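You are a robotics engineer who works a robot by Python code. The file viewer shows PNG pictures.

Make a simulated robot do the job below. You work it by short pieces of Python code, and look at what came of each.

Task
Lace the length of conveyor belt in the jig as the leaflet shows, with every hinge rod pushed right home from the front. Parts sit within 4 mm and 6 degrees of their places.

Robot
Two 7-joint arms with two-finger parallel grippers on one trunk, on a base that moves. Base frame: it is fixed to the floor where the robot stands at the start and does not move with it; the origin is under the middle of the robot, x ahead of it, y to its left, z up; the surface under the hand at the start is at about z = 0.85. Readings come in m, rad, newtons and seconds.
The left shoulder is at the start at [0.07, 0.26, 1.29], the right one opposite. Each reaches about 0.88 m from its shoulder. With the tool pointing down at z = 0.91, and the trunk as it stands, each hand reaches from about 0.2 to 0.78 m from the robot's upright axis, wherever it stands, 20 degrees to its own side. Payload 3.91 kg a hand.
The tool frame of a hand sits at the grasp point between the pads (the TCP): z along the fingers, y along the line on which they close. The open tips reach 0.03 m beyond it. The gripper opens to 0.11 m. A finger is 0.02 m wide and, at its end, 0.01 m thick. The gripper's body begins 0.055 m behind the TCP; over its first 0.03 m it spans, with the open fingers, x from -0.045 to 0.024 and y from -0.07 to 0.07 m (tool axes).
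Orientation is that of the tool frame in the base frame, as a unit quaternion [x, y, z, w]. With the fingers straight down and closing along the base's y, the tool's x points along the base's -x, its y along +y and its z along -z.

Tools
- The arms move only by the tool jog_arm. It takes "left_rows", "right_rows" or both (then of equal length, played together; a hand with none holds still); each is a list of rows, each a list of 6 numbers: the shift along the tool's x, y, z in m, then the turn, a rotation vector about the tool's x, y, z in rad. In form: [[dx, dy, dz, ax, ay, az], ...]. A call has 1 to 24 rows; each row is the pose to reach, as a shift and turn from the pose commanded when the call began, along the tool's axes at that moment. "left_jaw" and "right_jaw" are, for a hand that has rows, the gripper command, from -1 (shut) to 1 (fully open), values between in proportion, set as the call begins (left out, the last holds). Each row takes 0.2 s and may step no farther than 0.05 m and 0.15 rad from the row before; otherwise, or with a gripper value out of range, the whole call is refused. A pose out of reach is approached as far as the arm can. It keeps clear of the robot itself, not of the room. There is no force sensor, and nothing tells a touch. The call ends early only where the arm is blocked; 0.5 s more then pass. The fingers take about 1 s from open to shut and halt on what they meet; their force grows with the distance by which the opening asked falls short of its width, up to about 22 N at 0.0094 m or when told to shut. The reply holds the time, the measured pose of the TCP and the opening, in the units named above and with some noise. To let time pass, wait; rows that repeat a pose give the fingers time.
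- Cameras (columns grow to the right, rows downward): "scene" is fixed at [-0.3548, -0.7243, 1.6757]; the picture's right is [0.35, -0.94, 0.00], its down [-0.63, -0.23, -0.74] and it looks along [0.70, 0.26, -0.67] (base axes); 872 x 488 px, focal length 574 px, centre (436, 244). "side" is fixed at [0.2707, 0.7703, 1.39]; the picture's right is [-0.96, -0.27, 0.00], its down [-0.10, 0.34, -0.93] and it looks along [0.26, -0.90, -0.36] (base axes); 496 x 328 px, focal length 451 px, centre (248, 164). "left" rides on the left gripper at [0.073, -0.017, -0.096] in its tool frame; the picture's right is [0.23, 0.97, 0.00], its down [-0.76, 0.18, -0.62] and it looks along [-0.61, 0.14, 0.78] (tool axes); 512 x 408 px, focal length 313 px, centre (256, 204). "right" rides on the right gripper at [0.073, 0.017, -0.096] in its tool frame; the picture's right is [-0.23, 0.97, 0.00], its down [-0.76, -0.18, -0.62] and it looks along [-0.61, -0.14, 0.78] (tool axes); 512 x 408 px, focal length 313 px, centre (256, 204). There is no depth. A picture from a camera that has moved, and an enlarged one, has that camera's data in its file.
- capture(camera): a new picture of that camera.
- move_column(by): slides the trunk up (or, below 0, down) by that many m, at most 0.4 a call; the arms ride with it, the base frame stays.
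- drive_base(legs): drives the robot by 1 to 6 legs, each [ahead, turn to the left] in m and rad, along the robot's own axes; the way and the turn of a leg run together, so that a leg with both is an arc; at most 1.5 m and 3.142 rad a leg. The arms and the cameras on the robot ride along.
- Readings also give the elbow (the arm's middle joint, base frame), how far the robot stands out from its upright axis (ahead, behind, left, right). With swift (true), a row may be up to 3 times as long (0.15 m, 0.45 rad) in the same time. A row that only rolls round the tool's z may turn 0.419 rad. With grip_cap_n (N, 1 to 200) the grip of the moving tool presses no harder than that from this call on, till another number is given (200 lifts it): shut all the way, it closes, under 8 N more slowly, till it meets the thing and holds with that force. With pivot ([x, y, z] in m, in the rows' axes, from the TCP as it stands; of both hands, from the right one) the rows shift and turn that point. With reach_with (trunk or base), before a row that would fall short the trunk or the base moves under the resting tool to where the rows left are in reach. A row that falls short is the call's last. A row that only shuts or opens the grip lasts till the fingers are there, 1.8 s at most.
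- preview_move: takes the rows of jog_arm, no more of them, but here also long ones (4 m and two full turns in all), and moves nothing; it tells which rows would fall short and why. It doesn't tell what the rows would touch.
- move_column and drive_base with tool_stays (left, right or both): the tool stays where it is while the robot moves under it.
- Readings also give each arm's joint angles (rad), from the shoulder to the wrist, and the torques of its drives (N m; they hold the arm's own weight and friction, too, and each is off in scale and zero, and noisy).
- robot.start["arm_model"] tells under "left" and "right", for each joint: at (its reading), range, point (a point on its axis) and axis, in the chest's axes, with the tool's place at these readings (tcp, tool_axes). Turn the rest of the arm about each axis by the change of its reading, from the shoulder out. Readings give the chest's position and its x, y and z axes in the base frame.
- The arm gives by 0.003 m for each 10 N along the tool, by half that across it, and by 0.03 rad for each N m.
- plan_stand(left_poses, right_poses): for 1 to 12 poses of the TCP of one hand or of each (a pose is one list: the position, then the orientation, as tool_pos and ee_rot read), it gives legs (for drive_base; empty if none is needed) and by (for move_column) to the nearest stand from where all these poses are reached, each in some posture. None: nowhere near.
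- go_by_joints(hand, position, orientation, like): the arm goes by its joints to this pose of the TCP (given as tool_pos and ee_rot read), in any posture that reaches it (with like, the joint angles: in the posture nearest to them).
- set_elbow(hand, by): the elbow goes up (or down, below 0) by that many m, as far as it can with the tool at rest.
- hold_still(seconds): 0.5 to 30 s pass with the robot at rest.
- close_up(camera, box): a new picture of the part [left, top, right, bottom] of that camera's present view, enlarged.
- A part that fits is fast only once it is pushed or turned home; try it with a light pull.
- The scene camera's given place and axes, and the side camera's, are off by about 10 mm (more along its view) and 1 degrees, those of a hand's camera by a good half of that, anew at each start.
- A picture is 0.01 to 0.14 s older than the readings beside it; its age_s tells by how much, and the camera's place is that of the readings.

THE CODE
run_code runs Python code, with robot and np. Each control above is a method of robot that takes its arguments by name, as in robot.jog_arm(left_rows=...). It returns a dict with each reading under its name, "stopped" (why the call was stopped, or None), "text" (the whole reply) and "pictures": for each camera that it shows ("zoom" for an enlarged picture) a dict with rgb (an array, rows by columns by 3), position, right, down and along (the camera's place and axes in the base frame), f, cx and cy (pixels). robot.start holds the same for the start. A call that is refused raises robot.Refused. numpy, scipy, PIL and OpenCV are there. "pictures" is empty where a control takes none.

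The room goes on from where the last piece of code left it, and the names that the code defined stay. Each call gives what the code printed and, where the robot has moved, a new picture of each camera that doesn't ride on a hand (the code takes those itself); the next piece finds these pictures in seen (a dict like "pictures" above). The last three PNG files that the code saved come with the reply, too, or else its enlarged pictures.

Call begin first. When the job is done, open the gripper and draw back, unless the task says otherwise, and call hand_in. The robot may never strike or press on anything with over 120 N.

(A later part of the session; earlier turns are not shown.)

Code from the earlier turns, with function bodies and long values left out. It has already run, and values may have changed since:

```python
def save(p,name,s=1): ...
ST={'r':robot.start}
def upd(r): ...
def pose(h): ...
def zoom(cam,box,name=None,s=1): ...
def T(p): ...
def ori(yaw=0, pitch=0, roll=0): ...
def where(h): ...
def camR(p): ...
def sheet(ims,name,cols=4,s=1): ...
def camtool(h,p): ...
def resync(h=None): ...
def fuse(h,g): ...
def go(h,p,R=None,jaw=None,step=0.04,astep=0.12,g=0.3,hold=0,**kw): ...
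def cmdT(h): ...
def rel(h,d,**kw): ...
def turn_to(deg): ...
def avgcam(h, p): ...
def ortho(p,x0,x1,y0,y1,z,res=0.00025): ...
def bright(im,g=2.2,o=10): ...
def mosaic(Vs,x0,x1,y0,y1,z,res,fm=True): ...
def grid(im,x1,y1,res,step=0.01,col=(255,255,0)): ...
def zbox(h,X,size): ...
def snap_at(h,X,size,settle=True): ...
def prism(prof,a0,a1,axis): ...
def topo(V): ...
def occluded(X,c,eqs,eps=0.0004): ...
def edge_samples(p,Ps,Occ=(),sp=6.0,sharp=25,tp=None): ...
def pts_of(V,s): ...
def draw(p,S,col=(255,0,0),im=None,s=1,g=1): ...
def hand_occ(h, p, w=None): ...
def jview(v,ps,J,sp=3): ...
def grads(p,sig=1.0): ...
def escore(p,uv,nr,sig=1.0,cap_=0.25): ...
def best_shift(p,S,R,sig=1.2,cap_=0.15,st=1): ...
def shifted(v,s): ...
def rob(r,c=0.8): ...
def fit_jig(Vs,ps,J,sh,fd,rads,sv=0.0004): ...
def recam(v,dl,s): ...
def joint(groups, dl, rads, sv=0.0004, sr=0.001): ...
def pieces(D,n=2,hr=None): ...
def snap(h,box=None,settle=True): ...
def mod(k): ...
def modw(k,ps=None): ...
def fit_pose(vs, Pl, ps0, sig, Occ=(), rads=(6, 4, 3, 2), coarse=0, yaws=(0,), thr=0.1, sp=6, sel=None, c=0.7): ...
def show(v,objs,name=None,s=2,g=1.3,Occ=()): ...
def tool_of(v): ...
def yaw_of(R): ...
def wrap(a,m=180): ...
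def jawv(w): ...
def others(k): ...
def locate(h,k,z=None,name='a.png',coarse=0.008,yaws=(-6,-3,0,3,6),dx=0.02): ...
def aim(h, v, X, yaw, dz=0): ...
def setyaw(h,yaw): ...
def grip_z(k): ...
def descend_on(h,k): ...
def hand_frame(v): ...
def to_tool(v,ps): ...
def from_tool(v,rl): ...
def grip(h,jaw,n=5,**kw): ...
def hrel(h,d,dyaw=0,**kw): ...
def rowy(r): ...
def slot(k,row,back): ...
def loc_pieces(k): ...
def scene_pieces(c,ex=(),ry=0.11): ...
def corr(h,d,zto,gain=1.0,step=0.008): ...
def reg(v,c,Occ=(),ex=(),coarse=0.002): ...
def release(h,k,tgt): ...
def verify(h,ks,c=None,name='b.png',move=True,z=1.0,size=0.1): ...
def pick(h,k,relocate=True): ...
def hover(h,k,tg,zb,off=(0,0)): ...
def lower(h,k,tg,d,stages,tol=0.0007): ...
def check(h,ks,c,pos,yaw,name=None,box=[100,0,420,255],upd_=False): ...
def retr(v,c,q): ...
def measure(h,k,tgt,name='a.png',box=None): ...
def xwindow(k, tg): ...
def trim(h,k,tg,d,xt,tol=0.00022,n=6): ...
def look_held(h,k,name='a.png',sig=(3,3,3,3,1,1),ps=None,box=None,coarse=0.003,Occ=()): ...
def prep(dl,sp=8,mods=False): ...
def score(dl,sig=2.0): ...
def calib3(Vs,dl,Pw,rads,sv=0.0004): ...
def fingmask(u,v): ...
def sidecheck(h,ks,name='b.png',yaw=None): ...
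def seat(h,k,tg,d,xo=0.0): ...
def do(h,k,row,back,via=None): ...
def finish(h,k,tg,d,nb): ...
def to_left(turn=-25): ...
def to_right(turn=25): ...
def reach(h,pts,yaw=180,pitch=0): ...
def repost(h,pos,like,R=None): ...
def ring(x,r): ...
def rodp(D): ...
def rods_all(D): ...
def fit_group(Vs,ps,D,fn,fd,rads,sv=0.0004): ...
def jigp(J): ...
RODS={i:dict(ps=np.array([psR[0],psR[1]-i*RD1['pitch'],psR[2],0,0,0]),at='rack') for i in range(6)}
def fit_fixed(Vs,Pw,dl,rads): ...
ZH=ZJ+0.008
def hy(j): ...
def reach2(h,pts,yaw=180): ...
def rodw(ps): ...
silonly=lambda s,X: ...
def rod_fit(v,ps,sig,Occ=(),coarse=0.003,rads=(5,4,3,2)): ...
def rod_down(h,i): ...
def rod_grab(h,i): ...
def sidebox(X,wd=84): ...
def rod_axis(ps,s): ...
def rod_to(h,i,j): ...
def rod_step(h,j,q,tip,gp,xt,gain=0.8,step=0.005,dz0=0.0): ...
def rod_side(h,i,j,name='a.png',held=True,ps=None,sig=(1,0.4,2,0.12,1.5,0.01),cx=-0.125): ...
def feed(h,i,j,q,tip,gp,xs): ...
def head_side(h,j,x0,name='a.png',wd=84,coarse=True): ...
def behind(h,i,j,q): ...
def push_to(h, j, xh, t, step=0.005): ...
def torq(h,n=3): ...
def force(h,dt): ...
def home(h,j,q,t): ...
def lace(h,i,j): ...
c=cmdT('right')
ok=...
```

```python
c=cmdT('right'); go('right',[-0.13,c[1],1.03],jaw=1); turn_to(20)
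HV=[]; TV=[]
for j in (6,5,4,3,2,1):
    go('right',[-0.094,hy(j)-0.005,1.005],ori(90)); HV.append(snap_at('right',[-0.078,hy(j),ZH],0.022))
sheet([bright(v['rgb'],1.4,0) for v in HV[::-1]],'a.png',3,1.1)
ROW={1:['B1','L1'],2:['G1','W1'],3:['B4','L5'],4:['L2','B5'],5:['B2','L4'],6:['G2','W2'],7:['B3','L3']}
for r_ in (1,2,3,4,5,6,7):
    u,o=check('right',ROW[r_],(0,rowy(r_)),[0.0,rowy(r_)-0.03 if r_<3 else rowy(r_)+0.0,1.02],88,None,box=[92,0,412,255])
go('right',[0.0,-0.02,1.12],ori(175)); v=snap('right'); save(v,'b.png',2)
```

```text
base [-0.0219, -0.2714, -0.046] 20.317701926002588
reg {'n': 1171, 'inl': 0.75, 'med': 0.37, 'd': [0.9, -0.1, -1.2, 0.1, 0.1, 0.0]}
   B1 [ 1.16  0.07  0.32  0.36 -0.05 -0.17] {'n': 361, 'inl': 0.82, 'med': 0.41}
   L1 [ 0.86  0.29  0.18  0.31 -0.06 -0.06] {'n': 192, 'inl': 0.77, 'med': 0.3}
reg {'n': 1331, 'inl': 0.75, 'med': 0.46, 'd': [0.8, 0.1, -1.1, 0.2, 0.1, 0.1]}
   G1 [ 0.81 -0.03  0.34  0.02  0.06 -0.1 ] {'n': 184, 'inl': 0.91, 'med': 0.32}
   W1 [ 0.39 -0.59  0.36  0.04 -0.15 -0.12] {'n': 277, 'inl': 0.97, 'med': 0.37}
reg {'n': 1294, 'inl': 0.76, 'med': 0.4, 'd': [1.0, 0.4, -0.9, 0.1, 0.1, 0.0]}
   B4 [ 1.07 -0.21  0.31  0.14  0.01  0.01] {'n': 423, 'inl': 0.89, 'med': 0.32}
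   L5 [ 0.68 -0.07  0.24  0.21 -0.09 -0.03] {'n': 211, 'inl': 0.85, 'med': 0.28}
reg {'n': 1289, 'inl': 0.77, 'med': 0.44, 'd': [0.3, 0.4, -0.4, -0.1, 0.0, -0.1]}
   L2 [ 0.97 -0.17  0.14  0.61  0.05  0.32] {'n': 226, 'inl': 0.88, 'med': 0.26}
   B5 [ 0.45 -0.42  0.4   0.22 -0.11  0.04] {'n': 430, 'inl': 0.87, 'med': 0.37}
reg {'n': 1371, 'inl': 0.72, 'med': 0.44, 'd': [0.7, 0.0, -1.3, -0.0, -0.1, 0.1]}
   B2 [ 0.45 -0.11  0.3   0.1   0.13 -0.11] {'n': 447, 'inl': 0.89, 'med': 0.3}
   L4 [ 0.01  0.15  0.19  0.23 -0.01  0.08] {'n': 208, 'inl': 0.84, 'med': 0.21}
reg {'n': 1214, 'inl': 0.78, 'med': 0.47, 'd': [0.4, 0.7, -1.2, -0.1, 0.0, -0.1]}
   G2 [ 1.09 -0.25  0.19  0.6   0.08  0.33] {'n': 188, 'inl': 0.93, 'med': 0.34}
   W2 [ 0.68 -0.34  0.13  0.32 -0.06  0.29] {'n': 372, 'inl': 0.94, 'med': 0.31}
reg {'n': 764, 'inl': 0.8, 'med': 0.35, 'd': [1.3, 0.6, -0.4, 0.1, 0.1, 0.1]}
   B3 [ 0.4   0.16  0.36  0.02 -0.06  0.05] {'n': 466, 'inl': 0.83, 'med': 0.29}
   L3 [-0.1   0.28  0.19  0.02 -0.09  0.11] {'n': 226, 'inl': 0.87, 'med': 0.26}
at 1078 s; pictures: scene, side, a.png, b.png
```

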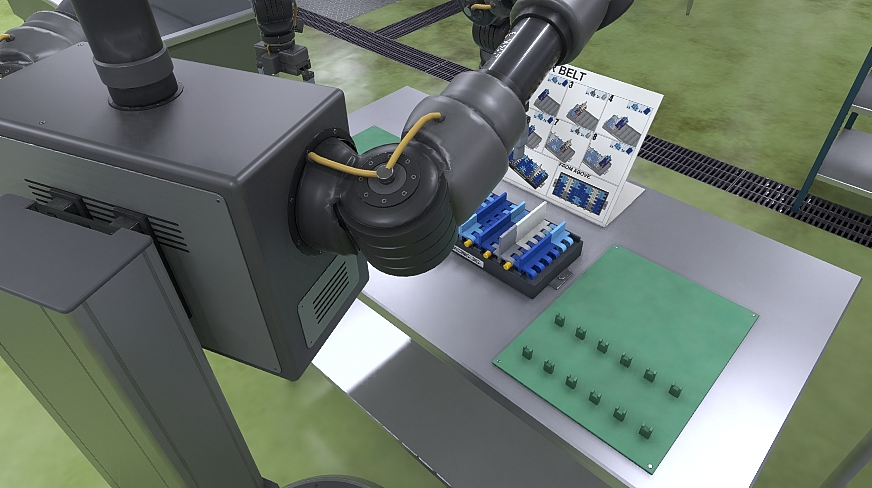

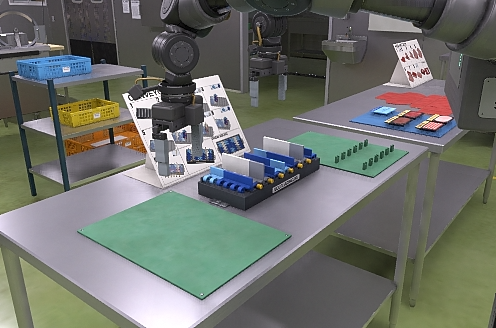

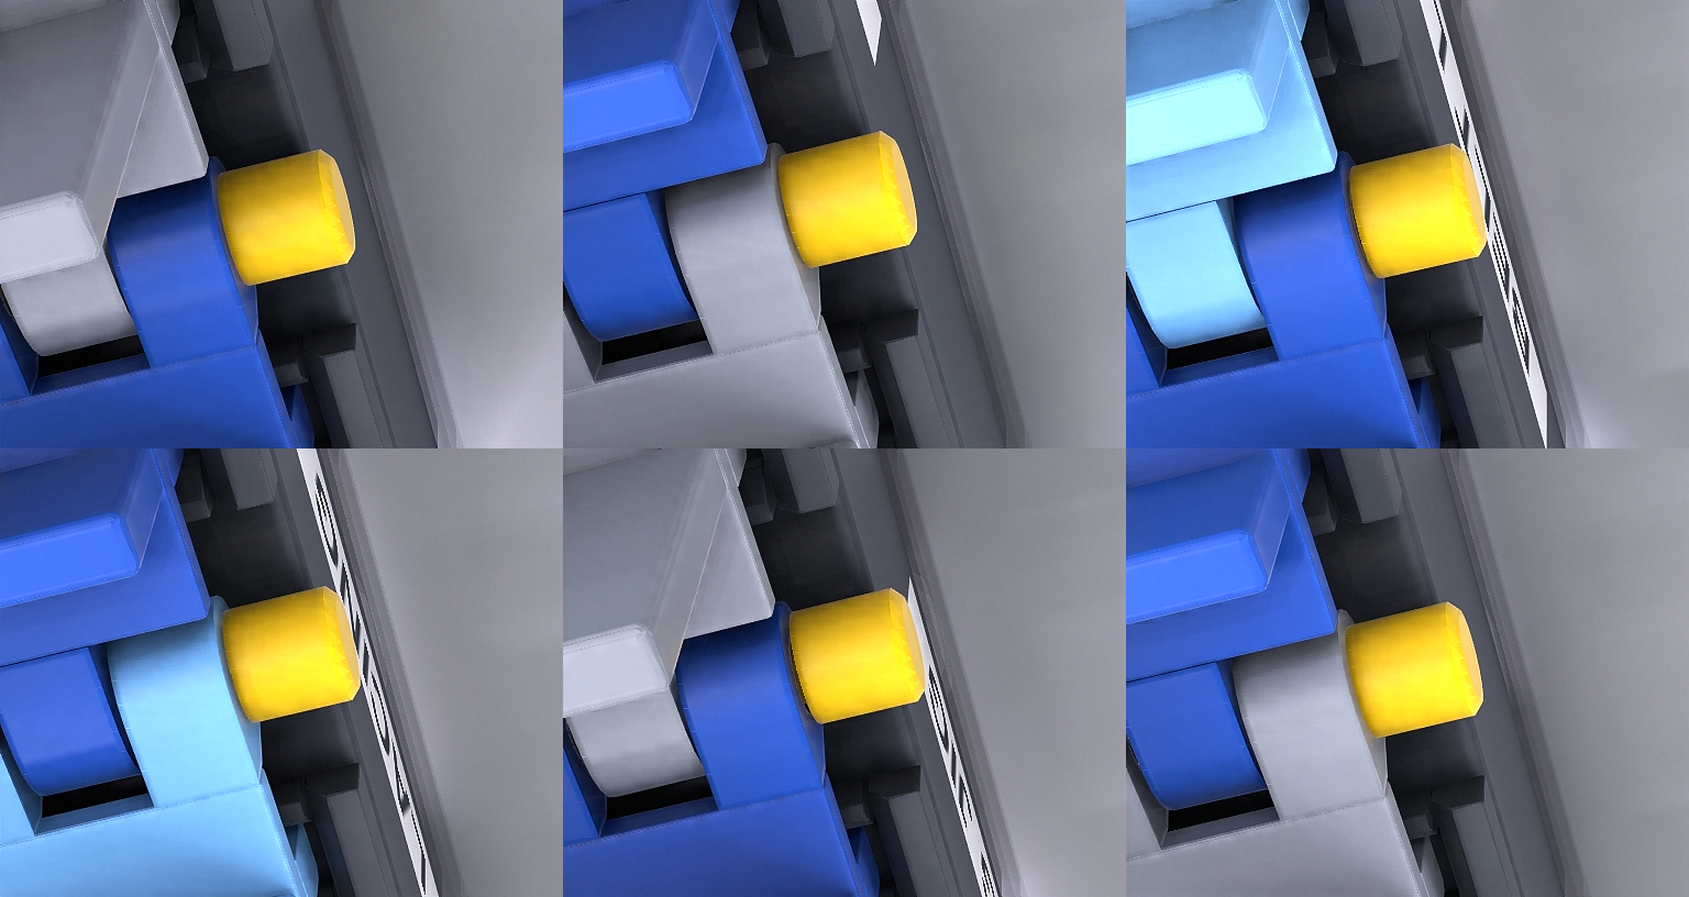

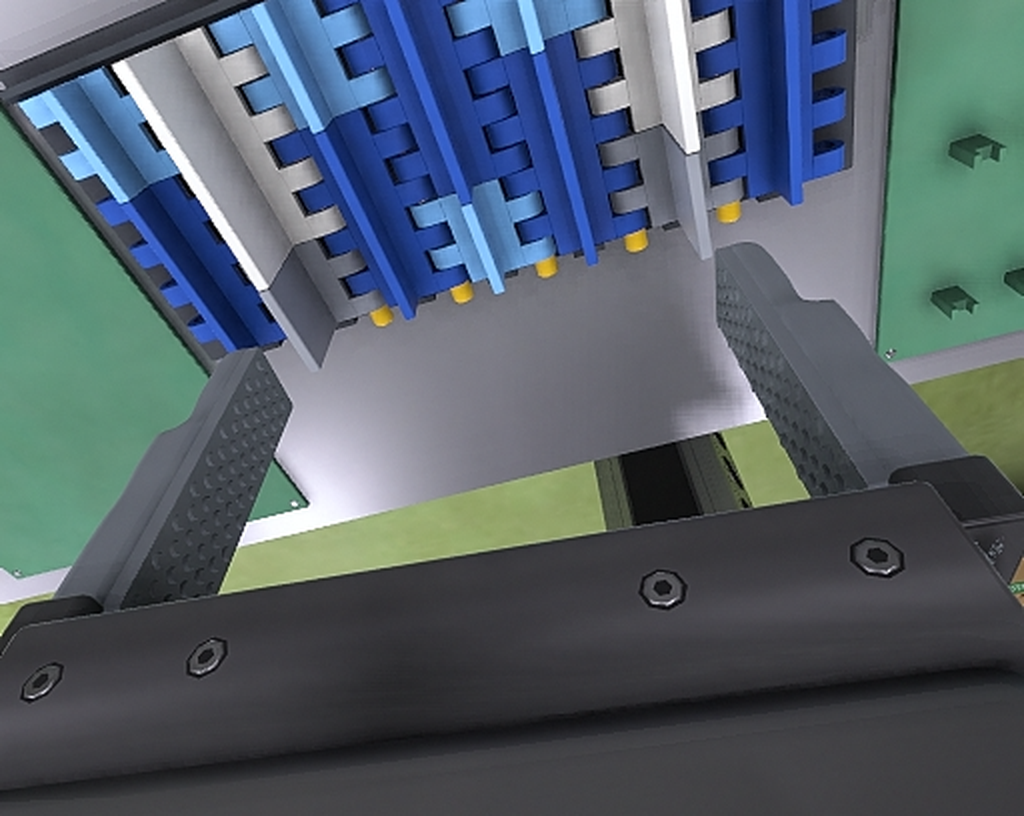

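```python
go('right',[-0.12,-0.33,1.09],ori(180),jaw=1); turn_to(-12)
go('left',[-0.14,0.42,1.09],jaw=1)
upd(robot.hold_still(seconds=3)); where('left'); where('right')
z=zoom('scene',[380,120,640,305],'a.png',1.7)
z=zoom('side',[192,135,332,228],'b.png',2.6)
```

```text
base [-0.0218, -0.2706, -0.595] -11.137681026679607
note: off by [-0.0025  0.0033  0.001 ]
left T [-0.1416  0.4211  1.0907] ypr [162.1    0.04   0.11] w 0.1095 q [ 2.23  1.37 -2.29  1.9  -1.47  0.09 -1.2 ]
right T [-0.3425 -0.5547  1.0936] ypr [148.03  -0.05   0.15] w 0.1097 q [ 2.22  1.18 -2.34  2.22 -1.31  0.09 -0.25]
at 1088 s; pictures: scene, side, a.png, b.png
```

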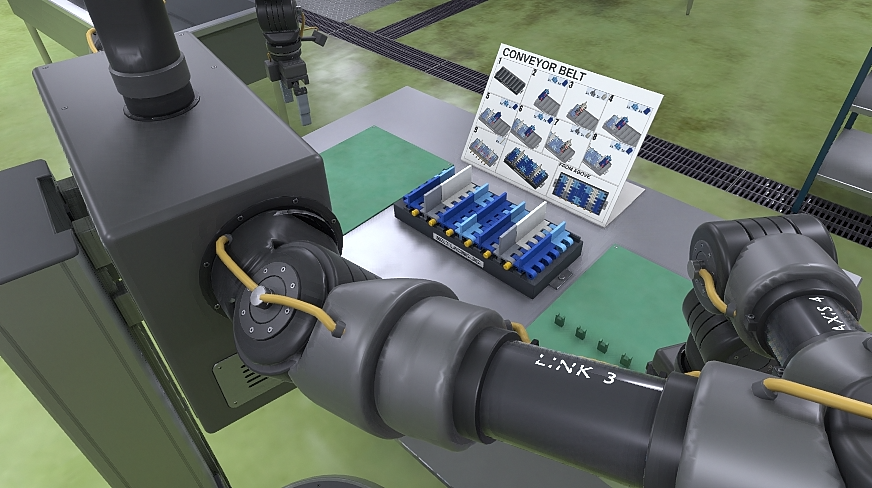

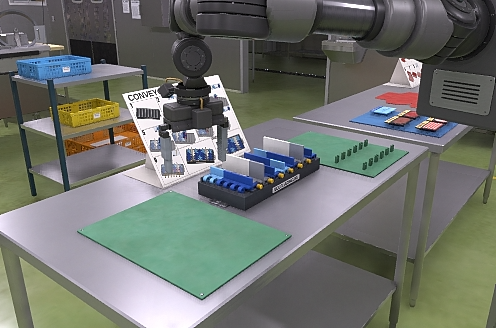

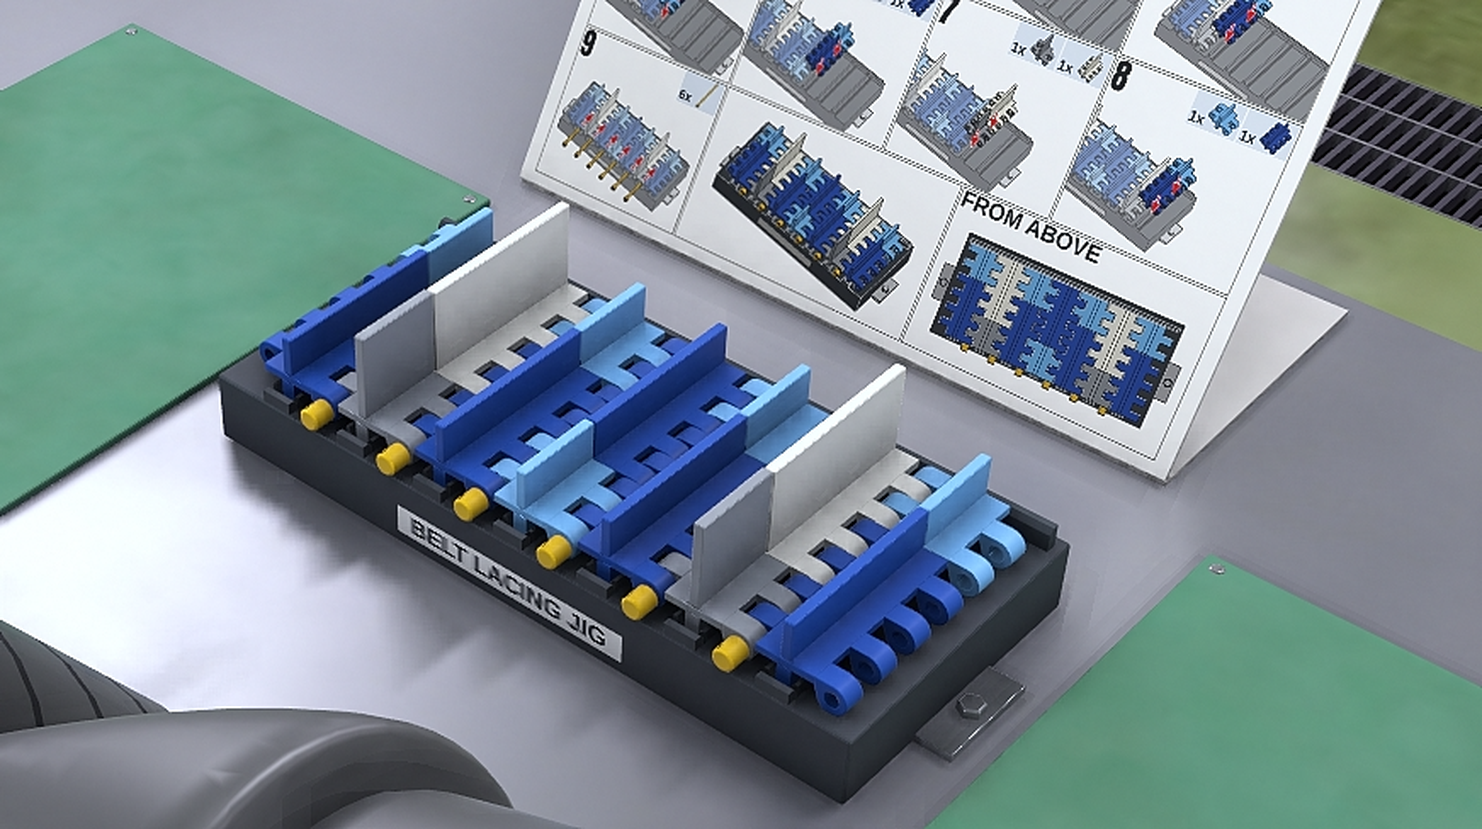

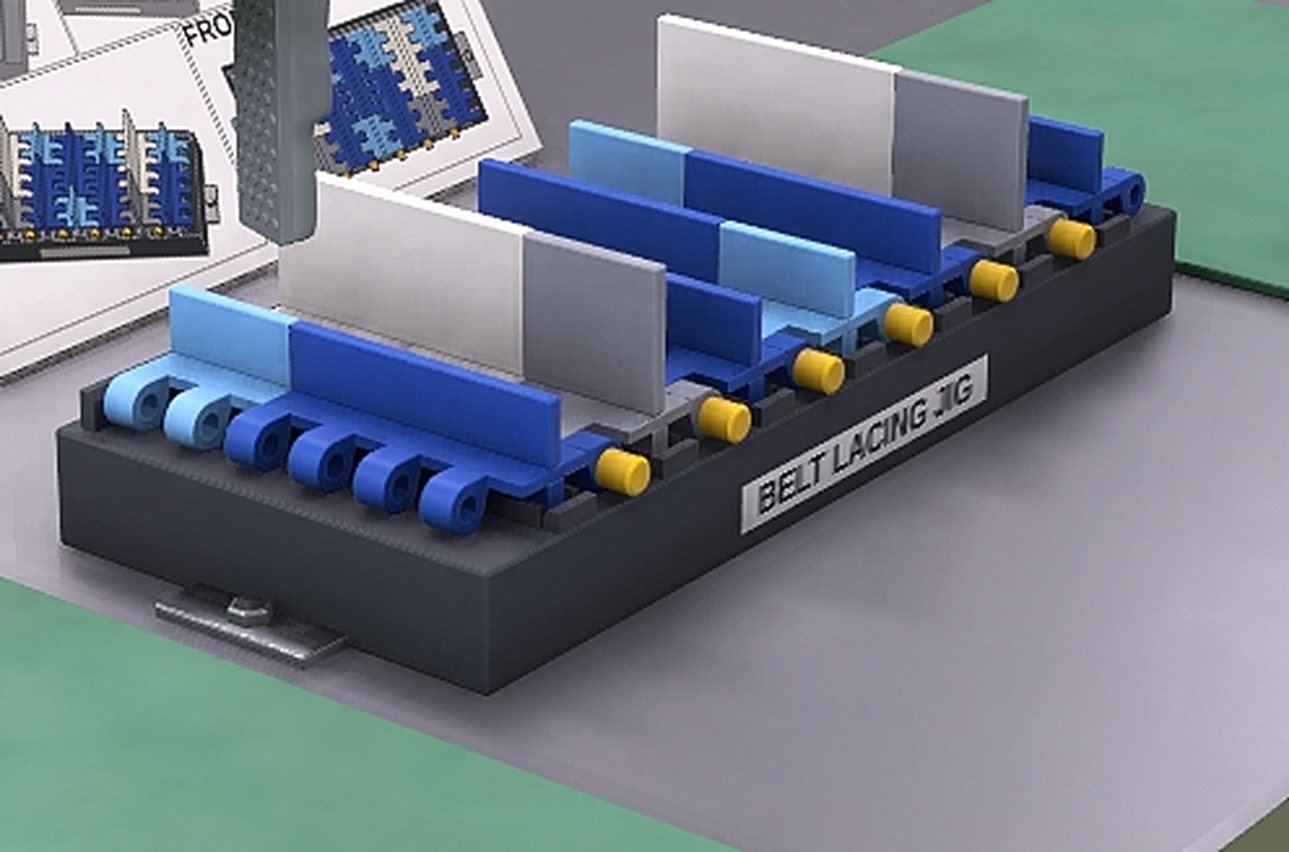

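Request:
hand_in()

```text
Handed in.
```

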